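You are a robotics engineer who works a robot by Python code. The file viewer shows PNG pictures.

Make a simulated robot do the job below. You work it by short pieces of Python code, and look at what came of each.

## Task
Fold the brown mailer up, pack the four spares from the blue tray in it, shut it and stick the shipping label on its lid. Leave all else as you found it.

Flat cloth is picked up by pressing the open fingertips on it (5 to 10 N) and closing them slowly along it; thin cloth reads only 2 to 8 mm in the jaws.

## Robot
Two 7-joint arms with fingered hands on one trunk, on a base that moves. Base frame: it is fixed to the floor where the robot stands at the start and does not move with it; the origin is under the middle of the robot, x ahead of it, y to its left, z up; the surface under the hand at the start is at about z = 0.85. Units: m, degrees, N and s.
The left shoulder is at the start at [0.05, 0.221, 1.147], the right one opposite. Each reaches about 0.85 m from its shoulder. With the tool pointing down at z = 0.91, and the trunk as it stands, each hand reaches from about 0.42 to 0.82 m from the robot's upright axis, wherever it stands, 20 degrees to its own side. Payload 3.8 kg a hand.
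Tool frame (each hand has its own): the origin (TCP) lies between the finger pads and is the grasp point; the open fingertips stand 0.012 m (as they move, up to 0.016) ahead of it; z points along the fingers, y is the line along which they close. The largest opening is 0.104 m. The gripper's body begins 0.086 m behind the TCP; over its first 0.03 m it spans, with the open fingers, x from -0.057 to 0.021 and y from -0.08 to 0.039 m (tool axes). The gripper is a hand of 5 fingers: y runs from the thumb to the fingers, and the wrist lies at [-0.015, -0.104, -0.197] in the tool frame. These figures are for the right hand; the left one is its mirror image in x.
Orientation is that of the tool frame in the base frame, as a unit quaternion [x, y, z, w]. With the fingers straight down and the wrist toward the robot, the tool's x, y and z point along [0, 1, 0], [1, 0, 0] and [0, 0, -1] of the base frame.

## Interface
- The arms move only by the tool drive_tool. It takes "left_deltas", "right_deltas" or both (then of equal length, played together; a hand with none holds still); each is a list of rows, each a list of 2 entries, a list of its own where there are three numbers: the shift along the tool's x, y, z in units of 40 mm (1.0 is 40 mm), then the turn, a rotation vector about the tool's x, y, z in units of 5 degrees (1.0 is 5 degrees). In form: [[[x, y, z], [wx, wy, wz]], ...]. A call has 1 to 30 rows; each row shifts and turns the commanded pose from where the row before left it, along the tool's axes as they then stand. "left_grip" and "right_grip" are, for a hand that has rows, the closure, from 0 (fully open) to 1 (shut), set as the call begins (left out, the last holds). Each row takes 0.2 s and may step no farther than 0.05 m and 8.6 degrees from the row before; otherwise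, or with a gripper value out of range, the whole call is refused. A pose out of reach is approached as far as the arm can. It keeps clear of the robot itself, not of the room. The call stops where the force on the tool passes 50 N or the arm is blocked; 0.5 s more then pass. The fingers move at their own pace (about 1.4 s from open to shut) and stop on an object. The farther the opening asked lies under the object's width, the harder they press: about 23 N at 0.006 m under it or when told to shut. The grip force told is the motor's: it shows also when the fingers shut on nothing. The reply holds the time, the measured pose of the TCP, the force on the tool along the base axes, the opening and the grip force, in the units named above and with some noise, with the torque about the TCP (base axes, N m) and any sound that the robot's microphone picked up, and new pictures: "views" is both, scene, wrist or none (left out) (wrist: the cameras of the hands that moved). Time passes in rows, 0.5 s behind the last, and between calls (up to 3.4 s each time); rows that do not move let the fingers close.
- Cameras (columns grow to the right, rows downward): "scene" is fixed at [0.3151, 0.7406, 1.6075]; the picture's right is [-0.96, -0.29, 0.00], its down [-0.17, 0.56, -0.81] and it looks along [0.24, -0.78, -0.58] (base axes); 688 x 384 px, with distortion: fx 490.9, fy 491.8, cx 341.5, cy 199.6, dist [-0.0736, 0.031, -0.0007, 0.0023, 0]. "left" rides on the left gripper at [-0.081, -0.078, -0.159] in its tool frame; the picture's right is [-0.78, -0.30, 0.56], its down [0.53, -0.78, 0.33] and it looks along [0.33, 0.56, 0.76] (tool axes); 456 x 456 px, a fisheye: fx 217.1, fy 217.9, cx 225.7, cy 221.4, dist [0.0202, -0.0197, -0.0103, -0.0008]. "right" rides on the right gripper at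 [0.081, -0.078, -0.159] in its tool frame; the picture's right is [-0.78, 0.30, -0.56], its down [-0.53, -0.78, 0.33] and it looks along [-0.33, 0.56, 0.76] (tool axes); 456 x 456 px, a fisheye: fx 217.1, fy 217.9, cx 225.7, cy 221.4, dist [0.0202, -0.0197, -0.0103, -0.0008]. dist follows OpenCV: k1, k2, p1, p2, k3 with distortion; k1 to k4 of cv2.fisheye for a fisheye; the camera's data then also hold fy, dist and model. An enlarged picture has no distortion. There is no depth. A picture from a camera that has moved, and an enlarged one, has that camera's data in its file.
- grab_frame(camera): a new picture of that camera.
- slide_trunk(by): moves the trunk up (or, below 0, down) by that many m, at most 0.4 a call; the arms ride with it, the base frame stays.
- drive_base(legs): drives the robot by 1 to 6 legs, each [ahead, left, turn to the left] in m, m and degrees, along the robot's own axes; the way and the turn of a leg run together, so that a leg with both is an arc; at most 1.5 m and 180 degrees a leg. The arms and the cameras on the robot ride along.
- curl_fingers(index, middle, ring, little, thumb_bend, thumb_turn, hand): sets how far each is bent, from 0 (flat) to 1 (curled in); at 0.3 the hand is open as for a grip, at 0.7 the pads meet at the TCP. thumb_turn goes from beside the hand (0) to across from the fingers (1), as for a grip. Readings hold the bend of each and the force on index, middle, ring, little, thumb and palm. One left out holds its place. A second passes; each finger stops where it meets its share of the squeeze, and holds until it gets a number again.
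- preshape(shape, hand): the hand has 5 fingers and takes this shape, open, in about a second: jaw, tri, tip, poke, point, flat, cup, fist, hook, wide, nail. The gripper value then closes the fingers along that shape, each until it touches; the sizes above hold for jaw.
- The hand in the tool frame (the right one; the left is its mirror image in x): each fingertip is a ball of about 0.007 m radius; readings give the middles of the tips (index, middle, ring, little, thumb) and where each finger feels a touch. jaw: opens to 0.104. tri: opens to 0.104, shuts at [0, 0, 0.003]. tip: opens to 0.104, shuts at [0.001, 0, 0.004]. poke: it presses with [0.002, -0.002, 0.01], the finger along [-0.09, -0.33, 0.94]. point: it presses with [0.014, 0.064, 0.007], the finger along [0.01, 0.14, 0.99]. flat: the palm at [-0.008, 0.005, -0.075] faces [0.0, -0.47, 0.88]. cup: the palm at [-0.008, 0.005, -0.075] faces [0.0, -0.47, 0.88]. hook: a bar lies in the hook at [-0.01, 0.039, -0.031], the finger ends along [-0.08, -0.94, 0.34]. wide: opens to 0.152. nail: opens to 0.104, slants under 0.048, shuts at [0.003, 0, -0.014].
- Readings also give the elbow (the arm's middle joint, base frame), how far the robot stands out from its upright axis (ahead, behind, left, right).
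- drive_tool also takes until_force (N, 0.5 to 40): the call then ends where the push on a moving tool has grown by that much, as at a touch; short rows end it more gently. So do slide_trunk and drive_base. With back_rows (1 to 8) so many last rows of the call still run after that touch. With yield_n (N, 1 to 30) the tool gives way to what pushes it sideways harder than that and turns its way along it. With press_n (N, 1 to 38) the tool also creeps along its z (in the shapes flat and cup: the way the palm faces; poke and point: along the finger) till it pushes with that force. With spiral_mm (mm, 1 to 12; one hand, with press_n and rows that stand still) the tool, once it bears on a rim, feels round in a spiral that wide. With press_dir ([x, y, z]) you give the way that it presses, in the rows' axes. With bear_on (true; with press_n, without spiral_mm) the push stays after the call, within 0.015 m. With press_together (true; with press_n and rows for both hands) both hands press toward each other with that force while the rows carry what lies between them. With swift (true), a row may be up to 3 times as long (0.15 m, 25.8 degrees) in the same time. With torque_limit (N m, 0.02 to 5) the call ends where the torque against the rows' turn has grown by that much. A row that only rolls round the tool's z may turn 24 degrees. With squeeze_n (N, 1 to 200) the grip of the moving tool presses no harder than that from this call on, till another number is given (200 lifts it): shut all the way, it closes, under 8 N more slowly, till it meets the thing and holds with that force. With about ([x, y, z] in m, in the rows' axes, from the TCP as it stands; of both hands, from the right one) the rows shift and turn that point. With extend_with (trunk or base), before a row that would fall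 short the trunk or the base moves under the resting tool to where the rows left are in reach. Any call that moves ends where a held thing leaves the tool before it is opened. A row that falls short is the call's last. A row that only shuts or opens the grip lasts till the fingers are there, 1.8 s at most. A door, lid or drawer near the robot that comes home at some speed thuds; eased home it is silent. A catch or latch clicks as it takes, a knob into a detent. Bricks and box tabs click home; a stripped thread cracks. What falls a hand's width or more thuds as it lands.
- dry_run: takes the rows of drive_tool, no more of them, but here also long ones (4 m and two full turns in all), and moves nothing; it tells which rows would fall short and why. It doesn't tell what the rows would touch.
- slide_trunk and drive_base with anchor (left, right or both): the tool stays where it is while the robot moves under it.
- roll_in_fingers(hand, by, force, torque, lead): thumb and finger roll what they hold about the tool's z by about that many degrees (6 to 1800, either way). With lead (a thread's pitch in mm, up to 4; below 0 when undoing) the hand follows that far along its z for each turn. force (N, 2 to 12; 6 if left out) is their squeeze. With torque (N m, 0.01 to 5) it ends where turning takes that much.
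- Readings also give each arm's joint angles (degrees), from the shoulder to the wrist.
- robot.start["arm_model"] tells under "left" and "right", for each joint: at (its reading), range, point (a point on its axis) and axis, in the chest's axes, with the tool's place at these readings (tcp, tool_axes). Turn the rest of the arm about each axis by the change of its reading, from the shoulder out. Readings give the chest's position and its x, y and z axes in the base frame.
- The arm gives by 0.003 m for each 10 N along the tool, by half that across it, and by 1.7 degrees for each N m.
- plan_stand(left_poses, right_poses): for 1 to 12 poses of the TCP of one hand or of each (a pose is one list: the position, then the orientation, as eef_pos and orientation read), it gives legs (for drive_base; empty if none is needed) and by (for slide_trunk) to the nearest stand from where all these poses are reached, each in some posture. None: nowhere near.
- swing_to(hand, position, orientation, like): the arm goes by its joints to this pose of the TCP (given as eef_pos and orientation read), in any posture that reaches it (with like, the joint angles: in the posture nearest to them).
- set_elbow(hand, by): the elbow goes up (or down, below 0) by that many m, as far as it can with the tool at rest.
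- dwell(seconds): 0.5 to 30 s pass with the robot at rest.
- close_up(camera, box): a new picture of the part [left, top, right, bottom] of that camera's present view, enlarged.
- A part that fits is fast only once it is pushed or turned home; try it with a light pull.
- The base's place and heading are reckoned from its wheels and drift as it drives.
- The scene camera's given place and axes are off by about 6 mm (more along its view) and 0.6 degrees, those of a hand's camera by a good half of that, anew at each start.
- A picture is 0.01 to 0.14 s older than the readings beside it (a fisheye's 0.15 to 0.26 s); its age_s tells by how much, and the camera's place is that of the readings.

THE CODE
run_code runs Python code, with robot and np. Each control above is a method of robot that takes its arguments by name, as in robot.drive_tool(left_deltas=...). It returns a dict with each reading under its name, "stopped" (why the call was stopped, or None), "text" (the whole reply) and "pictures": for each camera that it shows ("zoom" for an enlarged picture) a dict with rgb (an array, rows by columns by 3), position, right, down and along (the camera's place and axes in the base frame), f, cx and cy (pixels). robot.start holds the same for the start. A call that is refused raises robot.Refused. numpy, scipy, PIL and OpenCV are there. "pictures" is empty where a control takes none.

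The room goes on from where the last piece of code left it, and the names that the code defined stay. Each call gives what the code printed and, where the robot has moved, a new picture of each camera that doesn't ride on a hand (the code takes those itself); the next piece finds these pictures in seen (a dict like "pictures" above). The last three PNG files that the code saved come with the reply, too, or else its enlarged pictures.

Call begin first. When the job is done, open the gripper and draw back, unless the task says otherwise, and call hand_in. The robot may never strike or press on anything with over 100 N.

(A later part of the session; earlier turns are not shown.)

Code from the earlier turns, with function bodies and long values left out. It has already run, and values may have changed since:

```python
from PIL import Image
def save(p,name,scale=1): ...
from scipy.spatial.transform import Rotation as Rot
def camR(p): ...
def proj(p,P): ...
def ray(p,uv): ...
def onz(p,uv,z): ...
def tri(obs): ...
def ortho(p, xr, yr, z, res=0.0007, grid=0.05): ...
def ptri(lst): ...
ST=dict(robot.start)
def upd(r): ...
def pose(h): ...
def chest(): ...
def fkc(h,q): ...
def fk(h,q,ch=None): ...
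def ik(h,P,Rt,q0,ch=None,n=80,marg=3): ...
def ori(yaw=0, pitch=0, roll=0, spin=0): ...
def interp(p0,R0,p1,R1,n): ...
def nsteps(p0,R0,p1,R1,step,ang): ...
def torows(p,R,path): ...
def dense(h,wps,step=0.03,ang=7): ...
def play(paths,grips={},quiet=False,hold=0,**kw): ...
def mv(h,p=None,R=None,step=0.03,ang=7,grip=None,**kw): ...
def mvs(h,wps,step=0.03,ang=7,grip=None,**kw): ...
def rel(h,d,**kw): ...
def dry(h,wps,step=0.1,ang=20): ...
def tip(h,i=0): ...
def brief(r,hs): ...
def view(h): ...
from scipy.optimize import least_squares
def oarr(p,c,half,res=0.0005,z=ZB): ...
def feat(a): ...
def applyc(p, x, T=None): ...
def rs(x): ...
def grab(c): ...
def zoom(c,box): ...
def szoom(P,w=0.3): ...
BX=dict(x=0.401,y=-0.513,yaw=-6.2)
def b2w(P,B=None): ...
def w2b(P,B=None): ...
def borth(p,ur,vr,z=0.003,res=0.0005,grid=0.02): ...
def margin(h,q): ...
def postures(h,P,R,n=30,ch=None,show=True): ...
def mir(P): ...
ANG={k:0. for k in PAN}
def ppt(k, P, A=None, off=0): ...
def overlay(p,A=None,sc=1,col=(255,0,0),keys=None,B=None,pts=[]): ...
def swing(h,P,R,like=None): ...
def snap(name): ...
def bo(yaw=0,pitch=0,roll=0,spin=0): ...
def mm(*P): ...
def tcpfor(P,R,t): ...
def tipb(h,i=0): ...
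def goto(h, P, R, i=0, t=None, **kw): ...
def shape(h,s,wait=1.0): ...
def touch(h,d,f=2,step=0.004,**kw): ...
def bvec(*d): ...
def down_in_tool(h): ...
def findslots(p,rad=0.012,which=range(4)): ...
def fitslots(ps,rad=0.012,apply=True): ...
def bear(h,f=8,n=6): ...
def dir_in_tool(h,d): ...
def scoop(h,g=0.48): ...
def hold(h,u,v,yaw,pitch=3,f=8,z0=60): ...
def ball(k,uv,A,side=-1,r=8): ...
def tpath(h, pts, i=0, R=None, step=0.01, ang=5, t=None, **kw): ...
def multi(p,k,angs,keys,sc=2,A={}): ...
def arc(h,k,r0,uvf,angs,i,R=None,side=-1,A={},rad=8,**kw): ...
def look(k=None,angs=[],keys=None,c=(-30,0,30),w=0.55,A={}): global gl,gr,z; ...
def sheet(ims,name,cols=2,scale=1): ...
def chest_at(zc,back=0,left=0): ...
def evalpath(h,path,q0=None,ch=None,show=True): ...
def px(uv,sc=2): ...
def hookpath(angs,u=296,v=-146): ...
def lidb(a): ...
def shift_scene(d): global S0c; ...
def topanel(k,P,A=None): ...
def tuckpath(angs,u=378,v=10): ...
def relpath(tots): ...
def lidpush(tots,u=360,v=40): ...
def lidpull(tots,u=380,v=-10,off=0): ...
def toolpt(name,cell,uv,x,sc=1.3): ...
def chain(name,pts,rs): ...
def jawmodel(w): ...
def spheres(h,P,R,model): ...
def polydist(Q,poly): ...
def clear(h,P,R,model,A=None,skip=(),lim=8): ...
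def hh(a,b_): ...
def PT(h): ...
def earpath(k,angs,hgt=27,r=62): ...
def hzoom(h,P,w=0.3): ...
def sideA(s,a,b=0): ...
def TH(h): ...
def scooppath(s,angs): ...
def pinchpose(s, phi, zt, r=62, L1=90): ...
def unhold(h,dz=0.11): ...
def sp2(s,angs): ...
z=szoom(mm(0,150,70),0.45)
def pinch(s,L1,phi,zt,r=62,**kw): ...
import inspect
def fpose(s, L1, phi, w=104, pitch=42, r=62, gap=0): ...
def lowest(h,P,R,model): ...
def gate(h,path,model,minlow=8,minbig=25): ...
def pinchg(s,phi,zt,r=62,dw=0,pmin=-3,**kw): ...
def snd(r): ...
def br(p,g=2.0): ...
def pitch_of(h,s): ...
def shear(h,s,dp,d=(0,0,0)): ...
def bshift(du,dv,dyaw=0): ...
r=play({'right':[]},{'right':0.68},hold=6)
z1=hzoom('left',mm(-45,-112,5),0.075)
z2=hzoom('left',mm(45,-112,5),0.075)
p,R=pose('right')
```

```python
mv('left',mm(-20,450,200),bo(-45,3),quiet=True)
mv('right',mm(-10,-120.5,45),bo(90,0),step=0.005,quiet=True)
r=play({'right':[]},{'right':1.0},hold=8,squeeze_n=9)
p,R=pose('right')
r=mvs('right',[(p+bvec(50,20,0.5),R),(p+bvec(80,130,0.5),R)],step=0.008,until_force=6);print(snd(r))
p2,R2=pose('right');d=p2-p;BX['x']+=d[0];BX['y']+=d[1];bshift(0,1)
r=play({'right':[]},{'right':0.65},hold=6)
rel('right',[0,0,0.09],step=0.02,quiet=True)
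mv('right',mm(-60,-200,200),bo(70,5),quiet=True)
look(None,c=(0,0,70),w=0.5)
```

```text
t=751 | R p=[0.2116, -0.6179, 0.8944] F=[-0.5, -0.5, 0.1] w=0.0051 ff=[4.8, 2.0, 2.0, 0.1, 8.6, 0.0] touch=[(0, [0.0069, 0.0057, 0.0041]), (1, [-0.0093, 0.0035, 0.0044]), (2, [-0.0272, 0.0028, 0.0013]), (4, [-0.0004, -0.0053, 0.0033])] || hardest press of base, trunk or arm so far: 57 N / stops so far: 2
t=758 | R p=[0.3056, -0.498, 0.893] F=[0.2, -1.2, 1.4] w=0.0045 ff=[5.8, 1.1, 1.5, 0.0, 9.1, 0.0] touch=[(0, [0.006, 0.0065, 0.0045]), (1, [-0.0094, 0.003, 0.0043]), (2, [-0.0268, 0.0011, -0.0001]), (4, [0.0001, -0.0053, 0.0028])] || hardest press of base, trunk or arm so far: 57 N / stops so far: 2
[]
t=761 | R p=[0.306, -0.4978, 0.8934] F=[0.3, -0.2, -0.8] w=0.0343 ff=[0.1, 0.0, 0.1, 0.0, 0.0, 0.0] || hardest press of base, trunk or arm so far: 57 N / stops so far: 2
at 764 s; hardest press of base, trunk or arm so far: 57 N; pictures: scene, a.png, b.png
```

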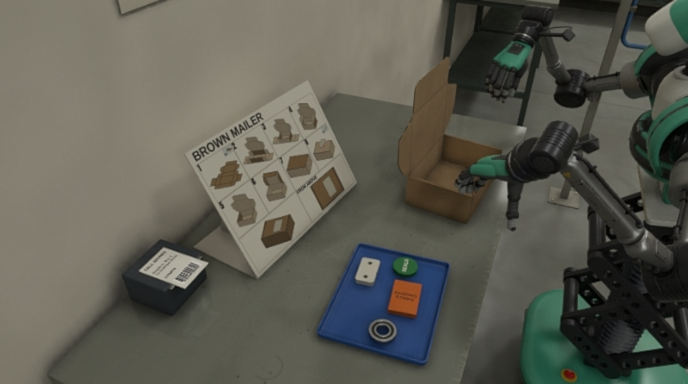

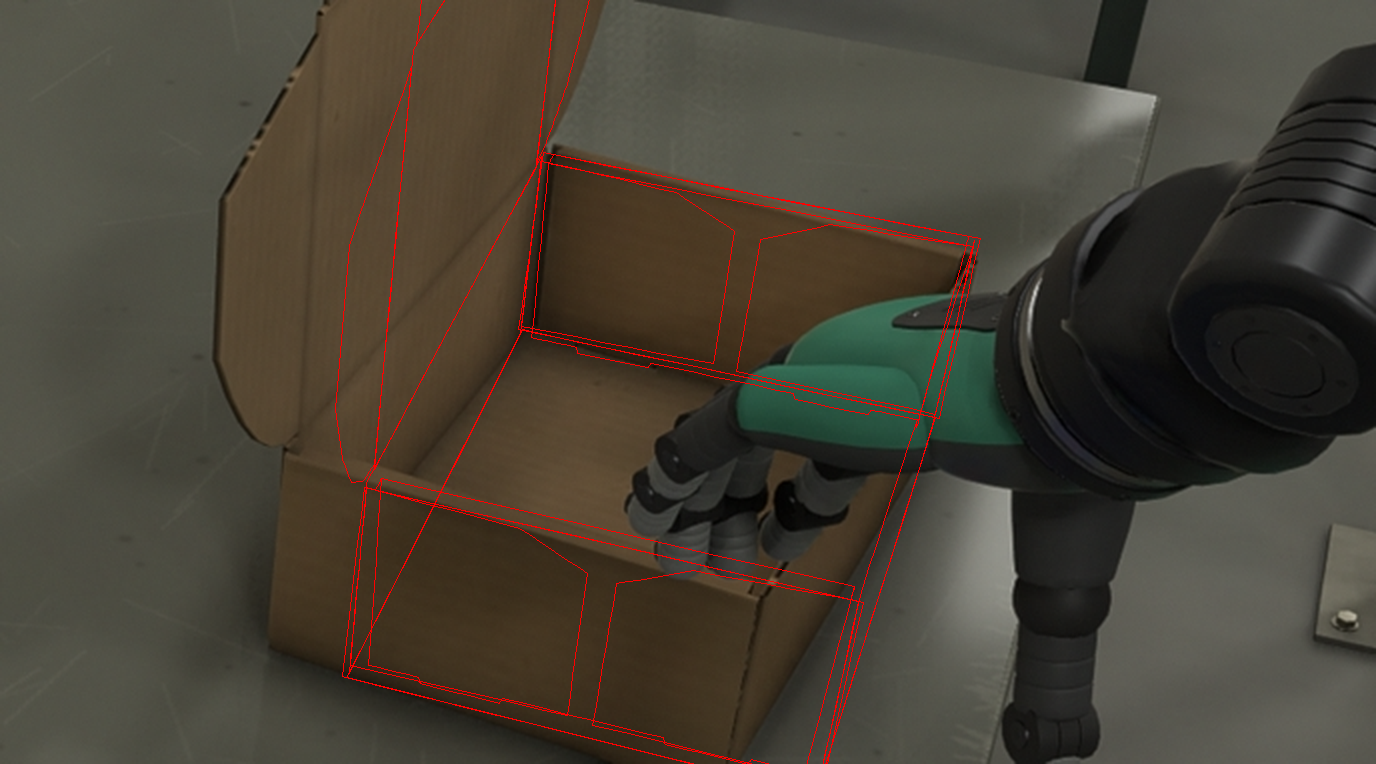

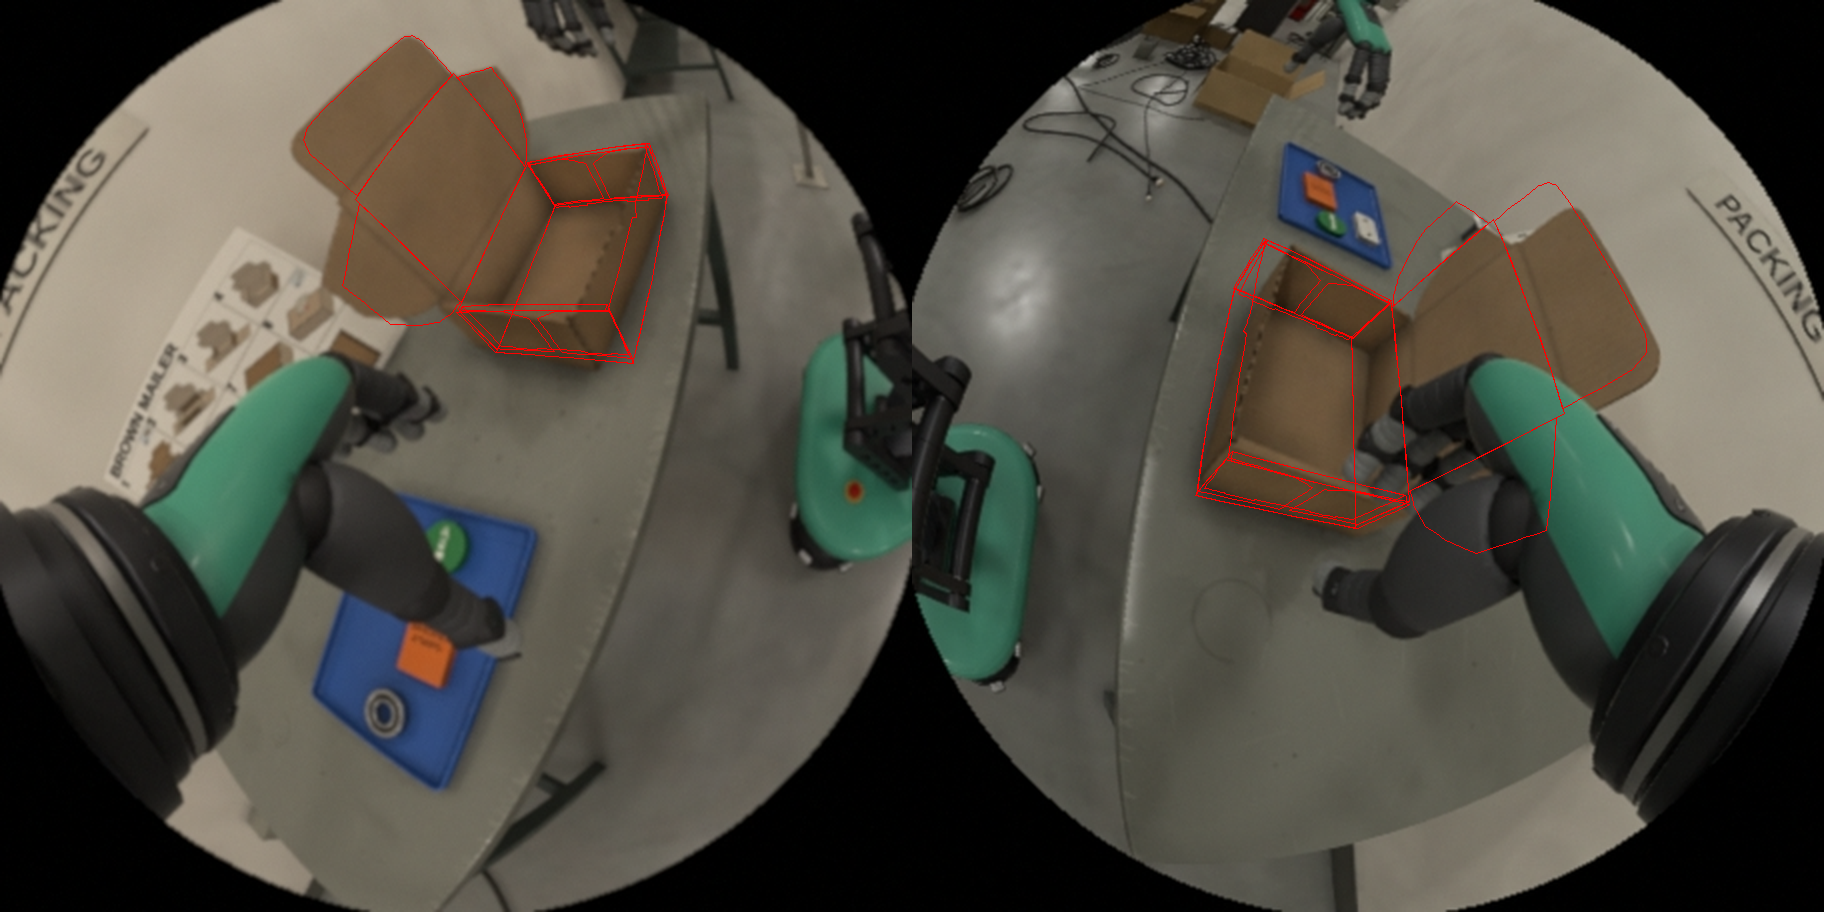

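```python
from scipy.optimize import minimize
from scipy.ndimage import map_coordinates, gaussian_filter
def rf(x,y,z):
    X,Y,Hd=ST['robot x, y, heading'];return np.r_[np.array([X,Y,0])+Rot.from_euler('z',Hd,degrees=True).apply([x,y,0])][:2].tolist()+[z]
def rori(yaw=0,pitch=0,roll=0,spin=0): return ori(ST['robot x, y, heading'][2]+yaw,pitch,roll,spin)
def fitpts(obs,apply=True):
    # obs: (picture, box point mm, pixel)
    f=lambda x:np.concatenate([proj(p,b2w(np.array(X,float)/1000,dict(x=x[0],y=x[1],yaw=x[2])))-np.array(uv) for p,X,uv in obs])
    s=least_squares(f,[BX['x'],BX['y'],BX['yaw']],x_scale=[.001,.001,1]);print(s.x,s.fun.round(1))
    if apply:BX.update(x=s.x[0],y=s.x[1],yaw=s.x[2])
fitpts([(z,(83,126.5,0),px((268,648))),(z,(83,126.5,82),px((286,449))),(z,(-83,126.5,82),px((757,600))),(z,(83,-126,83),px((556,146)))])
mv('right',rf(0.36,-0.36,1.10),rori(30,5),quiet=True)
mv('left',rf(0.38,0.33,1.10),rori(-30,5),quiet=True)
print(w2b([*ST['robot x, y, heading'][:2],0])*1000,ST['robot x, y, heading'],BX)
look(None,c=(0,0,70),w=0.5)
```

```text
[  0.3424  -0.3805 -13.4828] [-0.2 -1.2 -0.   2.5 -0.1  0.5  0.4 -2.3]
  !! off by 0.0041 m 0.3 deg [14.6, 62.3, 44.8, 125.1, 94.9, -104.0, -2.3]
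[-505.6171 -204.9426 -850.    ] [-0.1971, -0.4619, -5.1] {'x': np.float64(0.34236541545201743), 'y': np.float64(-0.3804921644091695), 'yaw': np.float64(-13.482818149995957)}
at 768 s; hardest press of base, trunk or arm so far: 57 N; pictures: scene, a.png, b.png
```

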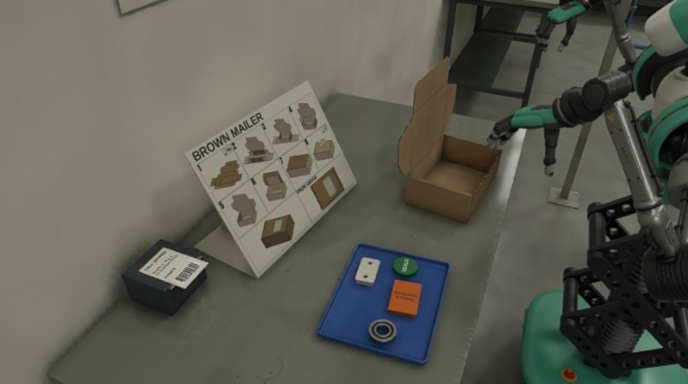

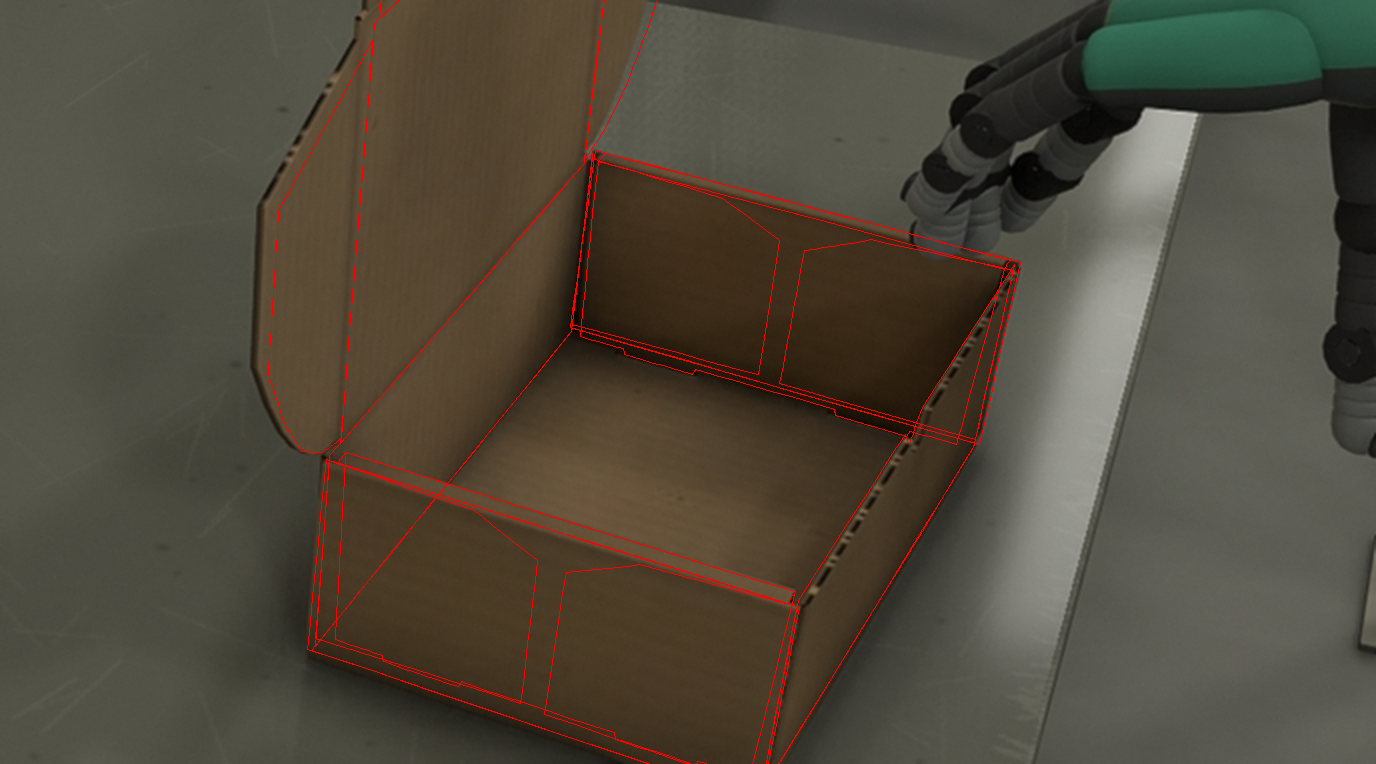

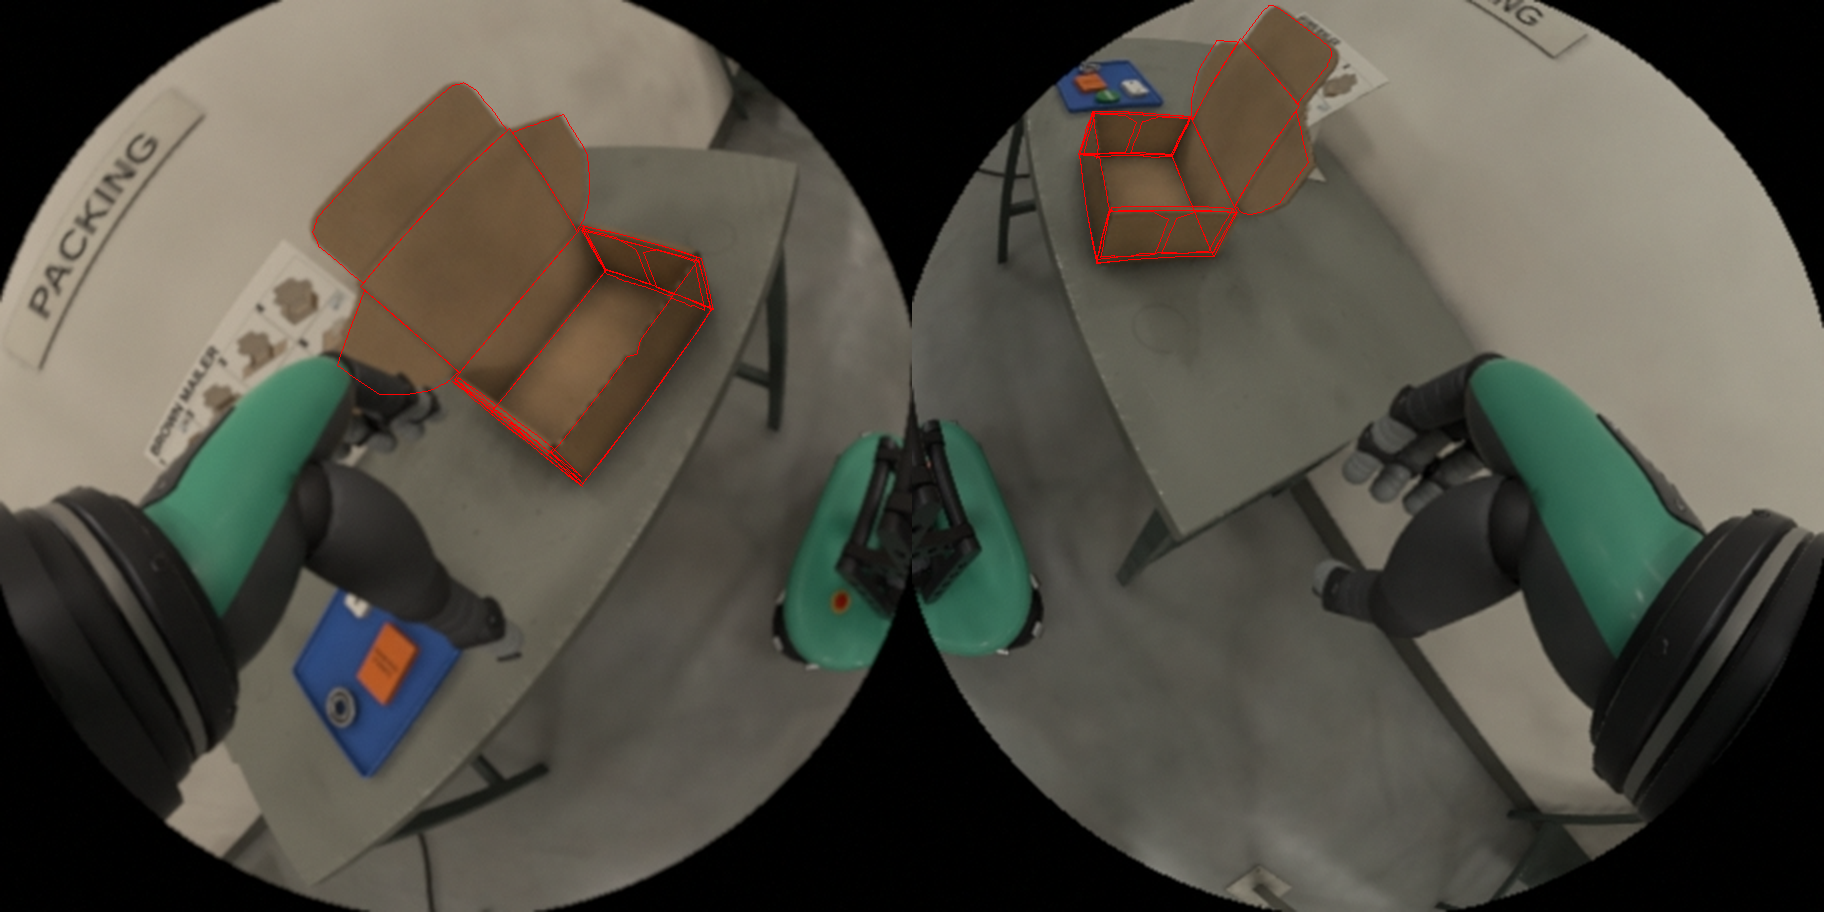

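```python
def drive_to(x,y,hd,**kw):
    X,Y,H=ST['robot x, y, heading'];d=Rot.from_euler('z',-H,degrees=True).apply([x-X,y-Y,0]);legs=[[float(d[0]),float(d[1]),0.0]]
    if abs(hd-H)>0.7:legs.append([0.0,0.0,float(hd-H)])
    r=upd(robot.drive_base(legs=legs,**kw));print(legs,r['stopped'],ST['robot x, y, heading'],snd(r));return r
T=mm(-445,10,0);print(T)
drive_to(T[0],T[1],BX['yaw'])
ANG.update(lid=-1.5,WL=0,WR=1)
mv('left',[0.36,0.02,1.04],ori(-20,0),quiet=True);print(ST['left_joint angles'])
zs=szoom([0.42,0.05,0.86],0.42);gl=grab('left');zl=hzoom('left',[0.42,0.05,0.86],0.3)
save(zs,'a.png',2);sheet([overlay(gl,sc=2),Image.fromarray(zl['rgb']).resize((912,912),Image.LANCZOS)],'b.png')
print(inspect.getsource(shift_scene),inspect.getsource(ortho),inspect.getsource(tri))
```

```text
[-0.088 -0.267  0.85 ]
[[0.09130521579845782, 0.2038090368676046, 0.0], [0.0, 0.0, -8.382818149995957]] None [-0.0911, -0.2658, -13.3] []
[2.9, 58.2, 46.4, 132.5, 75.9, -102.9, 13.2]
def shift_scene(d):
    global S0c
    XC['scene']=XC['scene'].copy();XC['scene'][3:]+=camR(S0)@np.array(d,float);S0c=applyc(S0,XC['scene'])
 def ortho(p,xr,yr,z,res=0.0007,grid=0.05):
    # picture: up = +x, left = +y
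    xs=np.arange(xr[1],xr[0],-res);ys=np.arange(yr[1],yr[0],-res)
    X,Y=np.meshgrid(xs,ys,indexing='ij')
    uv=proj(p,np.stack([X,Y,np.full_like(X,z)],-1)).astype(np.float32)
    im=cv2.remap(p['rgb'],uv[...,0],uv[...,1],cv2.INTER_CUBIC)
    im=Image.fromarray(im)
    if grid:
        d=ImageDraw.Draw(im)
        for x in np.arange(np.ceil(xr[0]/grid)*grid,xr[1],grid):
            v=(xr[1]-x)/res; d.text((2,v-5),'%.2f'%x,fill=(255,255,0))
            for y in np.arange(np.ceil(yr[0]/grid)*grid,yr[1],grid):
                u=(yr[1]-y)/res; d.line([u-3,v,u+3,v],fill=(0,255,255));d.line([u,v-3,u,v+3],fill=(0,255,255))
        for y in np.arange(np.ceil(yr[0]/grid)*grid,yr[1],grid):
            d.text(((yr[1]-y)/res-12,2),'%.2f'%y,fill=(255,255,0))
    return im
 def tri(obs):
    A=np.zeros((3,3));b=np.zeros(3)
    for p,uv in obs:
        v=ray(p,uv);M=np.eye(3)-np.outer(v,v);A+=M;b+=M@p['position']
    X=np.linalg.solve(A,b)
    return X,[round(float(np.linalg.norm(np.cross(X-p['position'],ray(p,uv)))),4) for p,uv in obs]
at 772 s; hardest press of base, trunk or arm so far: 57 N; pictures: scene, a.png, b.png
```

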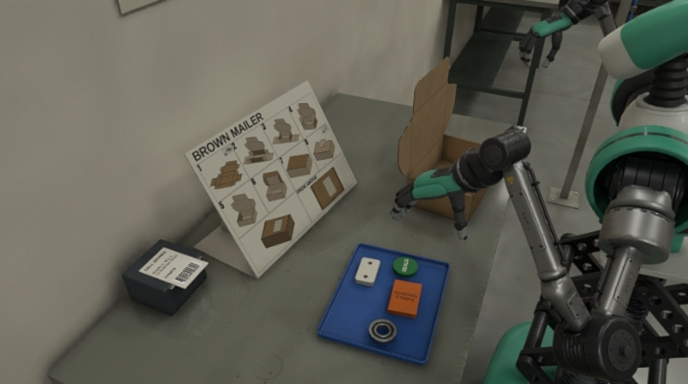

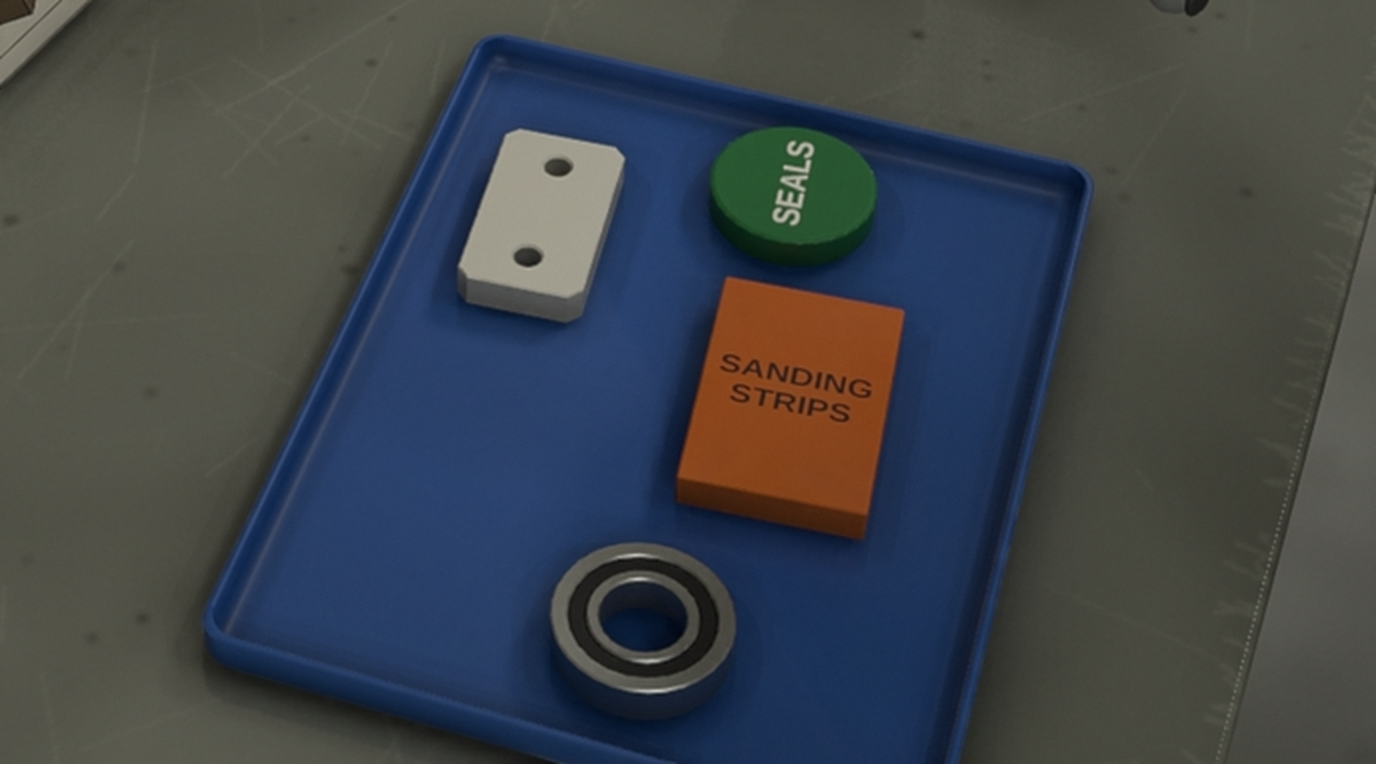

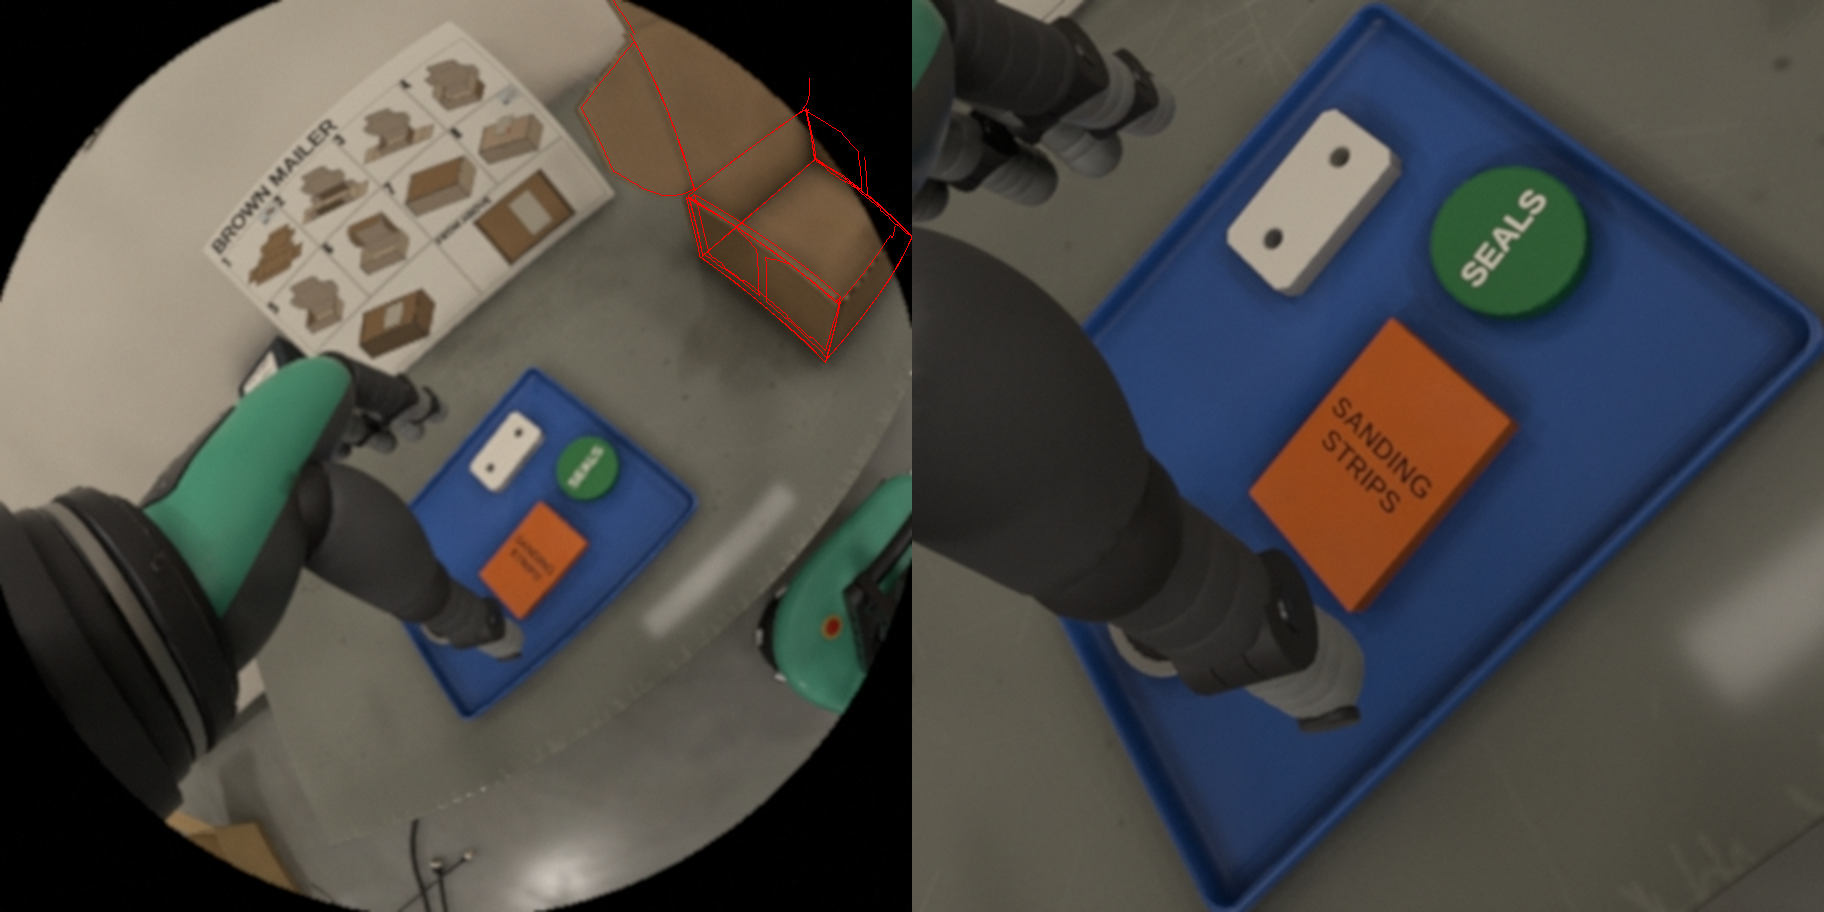

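```python
L=lambda u,v:px((u-912,v))
for n,a,b in [('hole1',(558,167),(1339,156)),('hole2',(528,256),(1273,238)),('o1',(727,277),(1392,318)),('o2',(904,310),(1512,423)),('o3',(867,516),(1348,609)),('o4',(677,479),(1249,493)),('disc',(794,186),(1507,238))]:
    X,e=tri([(zs,px(a)),(zl,L(*b))]);print(n,X.round(4),e)
for n,t,b in [('orange',(867,516),(863,539)),('plate',(566,299),(565,322)),('bearing',(643,694),(643,719)),('disc',(794,245),(794,267))]:
    B=onz(zs,px(b),0.853);zz=np.linspace(0.853,0.89,200);e=[np.linalg.norm(proj(zs,np.array([B[0],B[1],q]))-px(t)) for q in zz];print(n,'top z',zz[np.argmin(e)].round(4))
sheet([ortho(zs,(0.28,0.56),(-0.11,0.23),0.868,0.0004,0.02),ortho(gl,(0.28,0.56),(-0.11,0.23),0.868,0.0004,0.02)],'a.png')
```

```text
hole1 [ 0.4793 -0.0212  0.8662] [0.0, 0.0]
hole2 [0.478  0.0205 0.8663] [0.0002, 0.0002]
o1 [0.4165 0.0109 0.8665] [0.0, 0.0]
o2 [0.361  0.0086 0.8665] [0.0003, 0.0003]
o3 [0.3583 0.0918 0.8664] [0.0007, 0.0007]
o4 [0.4132 0.0944 0.8659] [0.0, 0.0]
disc [ 0.4048 -0.0369  0.8648] [0.0001, 0.0001]
orange top z 0.8632
plate top z 0.8632
bearing top z 0.864
disc top z 0.8627
at 772 s; hardest press of base, trunk or arm so far: 57 N; pictures: a.png
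```

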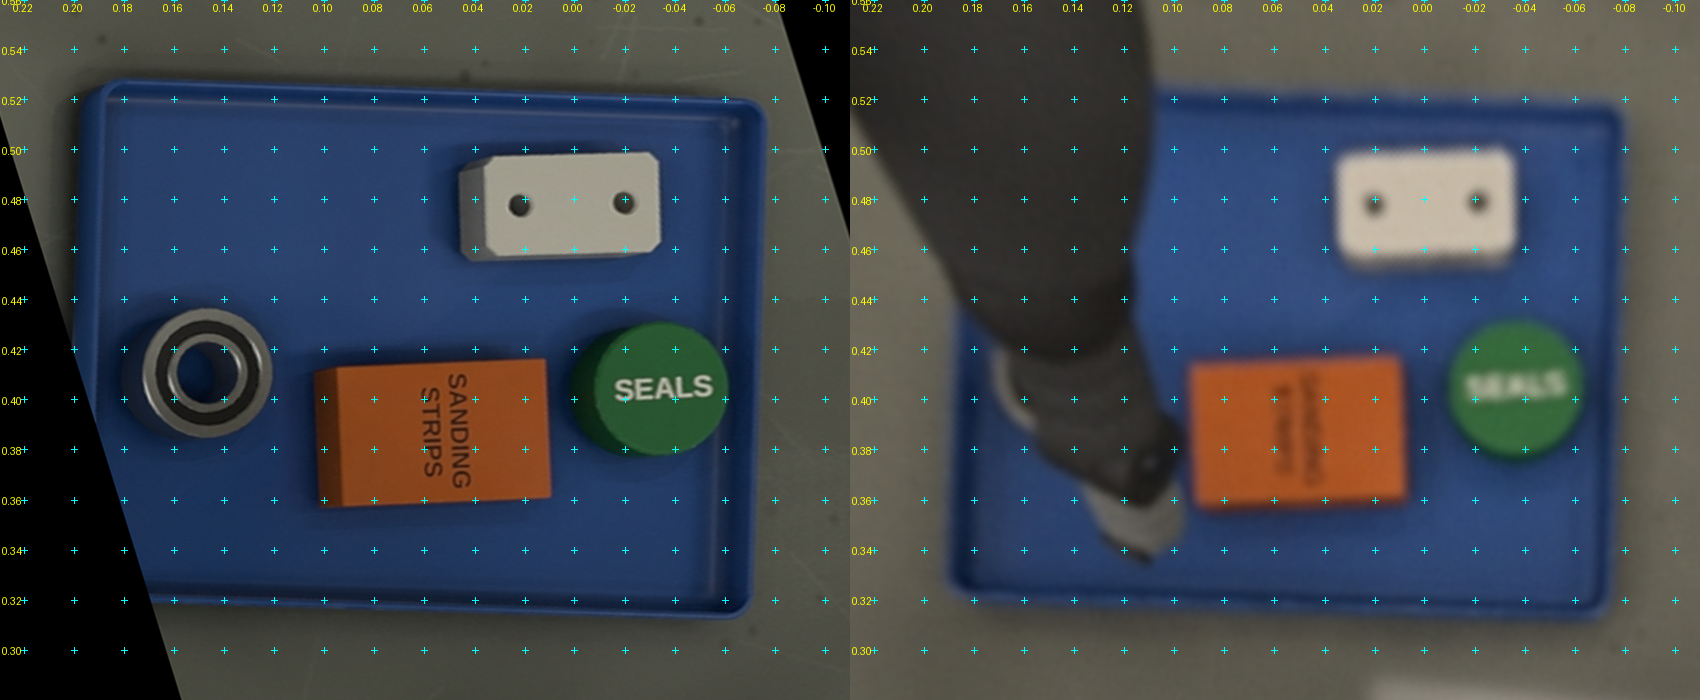

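```python
shape('left','tri')
print(ST['left_fingertips'],ST['left_grip_width'])
for w in (70,52):
    play({'left':[]},{'left':1-w/104},hold=5,quiet=True,squeeze_n=200);print(w,ST['left_grip_width'],ST['left_fingertips'])
OB={'bearing':(0.411,0.148,52,0),'plate':(0.4787,-0.0004,70,-88.2),'orange':(0.3873,0.0514,55.5,2),'disc':(0.4048,-0.0369,53,-20)}
PL={'bearing':(20,48,0),'plate':(-38,45,-90),'orange':(22,-50,0),'disc':(-37,-48,-90)}
for n in OB:
    x,y,w,yw=OB[n];u,v,py=PL[n];print(n,clear('left',mm(u,v,15),bo(py),jawmodel(w+10),lim=10))
    evalpath('left',[(np.array([x,y,1.0]),ori(yw)),(np.array([x,y,0.868]),ori(yw)),(np.array([x,y,1.0]),ori(yw)),(mm(u-20,v,150),bo(py)),(mm(u,v,15),bo(py))])
```

```text
[[-0.009, 0.0598, 0.0032], [0.0093, 0.0588, 0.0041], [0.0254, -0.0083, -0.0551], [0.0359, -0.0087, -0.0598], [-0.0004, -0.0599, 0.002]] 0.1025
70 0.0697 [[-0.0098, 0.0422, 0.0047], [0.0086, 0.0418, 0.0039], [0.0251, -0.0071, -0.0545], [0.0355, -0.0082, -0.0613], [-0.0006, -0.0417, 0.0036]]
52 0.0517 [[-0.009, 0.0332, 0.0046], [0.0093, 0.0327, 0.0043], [0.0251, -0.0071, -0.0545], [0.037, -0.0083, -0.0623], [-0.0001, -0.035, 0.0038]]
bearing ['base-thumbE 1', 'B-idx2 9', 'table-thumbE 4']
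  maxerr 0.000 minmargin 4 first [ -1.  54.  50. 117.  59. -98.   7.] last [ 65.  34. -69. 121.  29. -94.  72.] err 
plate ['base-thumbE 1', 'L3-thumb2 9', 'table-thumbE 4']
  maxerr 0.000 minmargin 13 first [  59.   63.  -21.   81.  101. -102.  -61.] last [ 51.  39. -48. 115.  79. -78. -32.] err 
orange ['base-thumbE 1', 'B-idx2 6', 'table-thumbE 4']
  maxerr 0.000 minmargin 6 first [  -3.   56.   42.  133.   58. -100.   28.] last [ 78.  17. -82. 107.  34. -94.  83.] err 
disc ['base-thumbE 1', 'table-thumbE 4']
  maxerr 0.000 minmargin 14 first [  6.  67.  26. 130.  70. -87.  23.] last [ 58.  24. -57. 107.  71. -77. -24.] err
at 777 s; hardest press of base, trunk or arm so far: 57 N; pictures: scene
```

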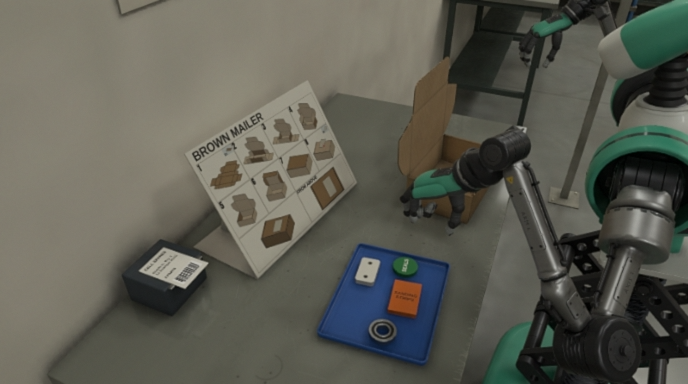

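```python
OB={'bearing':(0.411,0.148,52,-20),'plate':(0.4787,-0.0004,70,-88.2),'disc':(0.4048,-0.0369,53,0),'orange':(0.3873,0.0514,83,-88)}
PL={'bearing':(14,48,-90),'plate':(-38,-52,-90),'disc':(-41,42,-90),'orange':(14,-48,-90)}
for n in OB:
    x,y,w,yw=OB[n];u,v,py=PL[n];print(n,clear('left',mm(u,v,15),bo(py),jawmodel(w+8),lim=10))
    evalpath('left',[(np.array([x,y,1.0]),ori(yw)),(np.array([x,y,0.868]),ori(yw)),(np.array([x,y,1.0]),ori(yw)),(mm(u-20,v,150),bo(py)),(mm(u,v,15),bo(py))])
def above(n,ex=14):
    x,y,w,yw=OB[n];R=ori(yw)
    mv('left',[x,y,max(0.98,min(pose('left')[0][2],1.02))],R,grip=1-(w+ex)/104,quiet=True)
    mv('left',[x,y,0.885],R,step=0.02,quiet=True,hold=1)
    print('at',ST['left_eef_pos'],ST['left_grip_width'])
def showgrip(n):
    x,y,w,yw=OB[n];P=np.array([x,y,0.866])
    zl=hzoom('left',P,0.14);zs=szoom(P,0.2)
    pts=[np.r_[tip('left',i)[:2],0.866] for i in(0,1,4)]+[np.r_[pose('left')[0][:2],0.866]]
    sheet([overlay(zl,sc=2,keys=[],pts=pts),overlay(zs,sc=1.33,keys=[],pts=pts)],'a.png')
above('bearing');showgrip('bearing')
```

```text
bearing ['base-thumbE 1', 'table-thumbE 4']
  maxerr 0.000 minmargin 17 first [  1.  55.  50. 110.  71. -97. -13.] last [ 54.  32. -45. 102.  79. -82. -39.] err 
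plate ['base-thumbE 1', 'FR-idx2 10', 'BR-lit2 10', 'R3-idx2 5', 'table-thumbE 4']
  maxerr 0.000 minmargin 13 first [  59.   63.  -21.   81.  101. -102.  -61.] last [ 59.  24. -58. 107.  72. -76. -23.] err 
disc ['base-thumbE 1', 'table-thumbE 4']
  maxerr 0.000 minmargin 10 first [  7.  75.  20. 134.  62. -90.  49.] last [ 51.  39. -48. 115.  79. -78. -31.] err 
orange ['base-thumbE 1', 'BR-lit2 8', 'R3-lit2 3', 'table-thumbE 4']
  maxerr 0.000 minmargin 9 first [  14.   69.   24.   99.  108. -105.  -60.] last [ 62.  21. -56.  95.  74. -77. -31.] err 
at [0.4115, 0.1464, 0.8851] 0.0648
at 781 s; hardest press of base, trunk or arm so far: 57 N; pictures: scene, a.png
```

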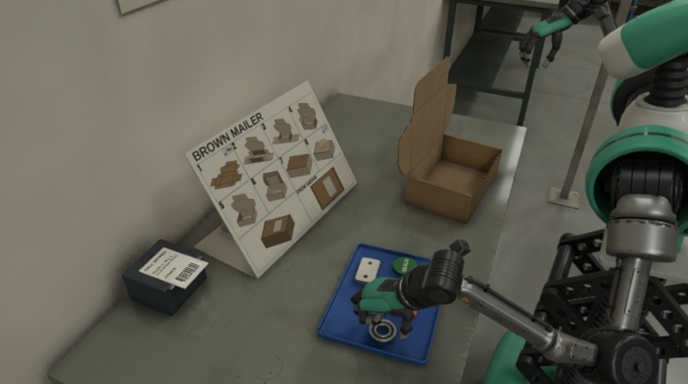

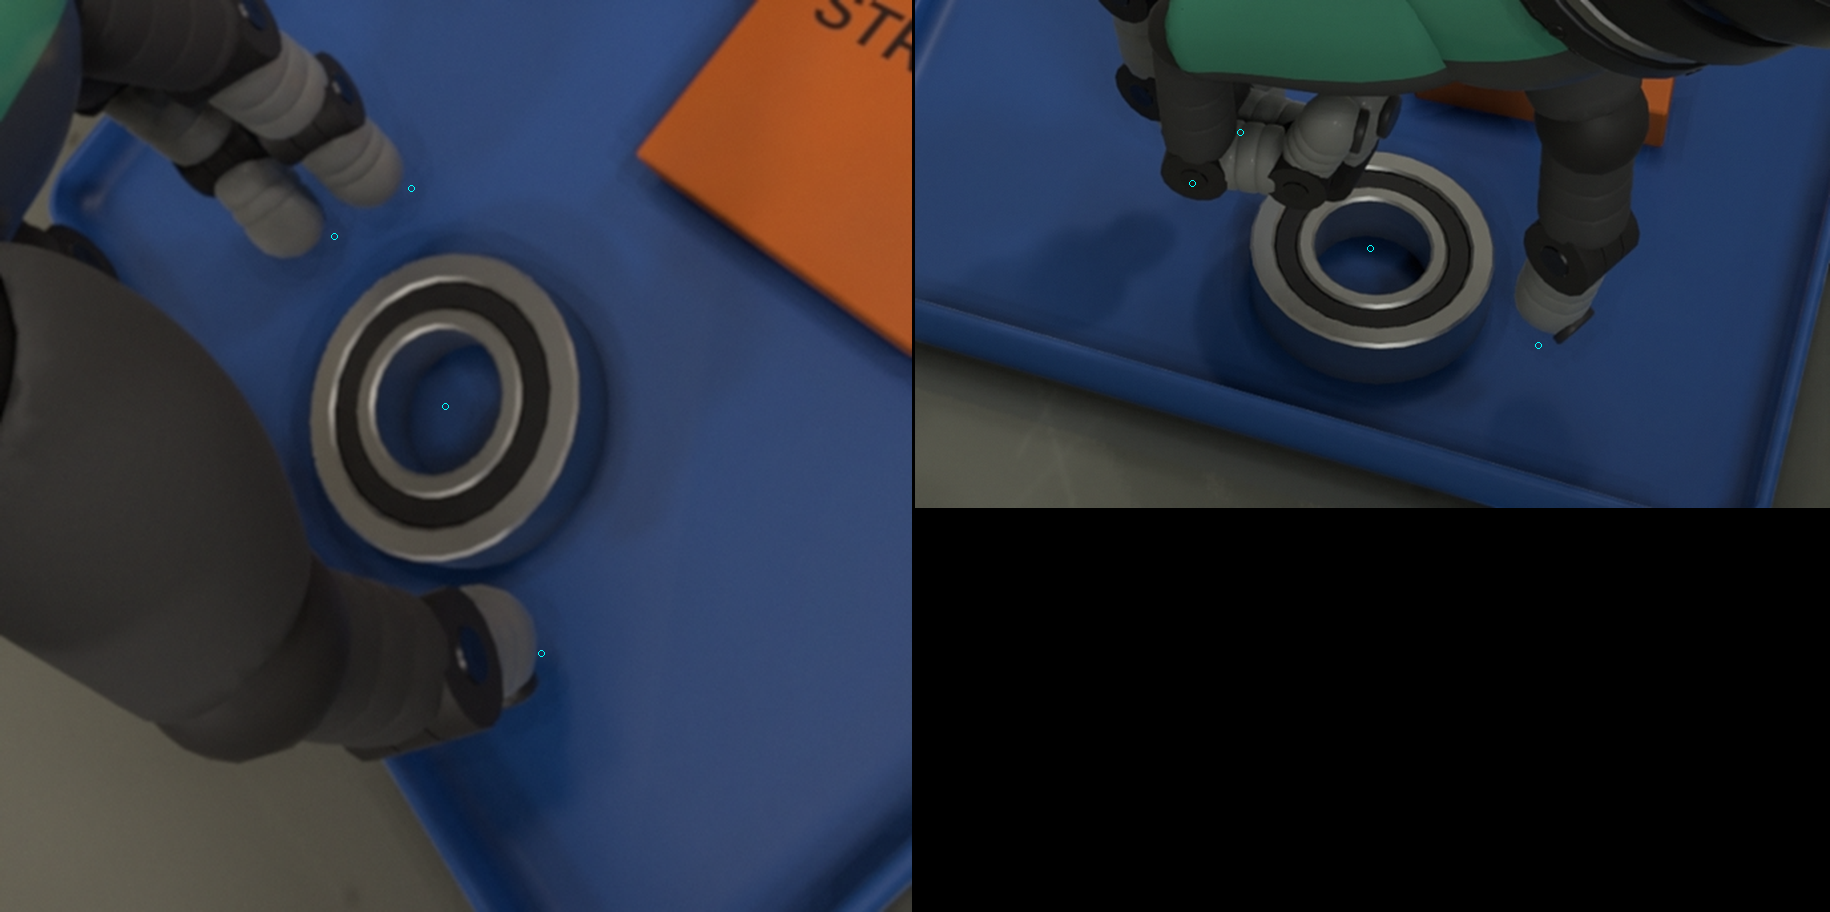

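```python
def take(n,f=14):
    r=touch('left',[0,0,-0.028],2,step=0.003,quiet=True);print('floor TCP z',ST['left_eef_pos'][2])
    rel('left',[0,0,0.0012],quiet=True)
    r=play({'left':[]},{'left':1.0},hold=7,squeeze_n=f)
    p,R=pose('left');r=play({'left':interp(p,R,p+[0,0,0.03],R,5)},hold=3);print(snd(r),ST['left_mean force']);return r
r=take('bearing')
zl=hzoom('left',pose('left')[0],0.14);zs=szoom(pose('left')[0],0.2);sheet([zl,zs],'a.png',scale=1.4)
```

```text
t=783 | L p=[0.4098, 0.1468, 0.8667] F=[0.0, -0.3, -1.2] w=0.065 ff=[0.1, 0.0, 0.0, 0.0, 0.0, 0.0] || hardest press of base, trunk or arm so far: 57 N / stops so far: 2 / stopped in row 9 (left hand): the force on the tool changed by as much as was asked; the commanded pose now lies on the row's line, as far along as the tool got
floor TCP z 0.8667
t=786 | L p=[0.4103, 0.1461, 0.8666] F=[0.2, -0.2, 0.5] w=0.0448 ff=[6.3, 6.9, 0.0, 0.1, 12.9, 0.1] touch=[(0, [-0.0078, 0.025, 0.0038]), (1, [0.0064, 0.0257, 0.0039]), (4, [-0.0006, -0.0258, 0.0026])] || hardest press of base, trunk or arm so far: 57 N / stops so far: 2
t=788 | L p=[0.4108, 0.1457, 0.898] F=[-0.3, -0.3, -1.0] w=0.0446 ff=[6.3, 6.8, 0.0, 0.1, 13.0, 0.0] touch=[(0, [-0.0078, 0.0254, 0.0045]), (1, [0.0069, 0.0268, 0.0038]), (4, [-0.0015, -0.0257, 0.0031])] || hardest press of base, trunk or arm so far: 57 N / stops so far: 2
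[] [0.03, 0.14, -1.15]
at 788 s; hardest press of base, trunk or arm so far: 57 N; pictures: scene, a.png
```

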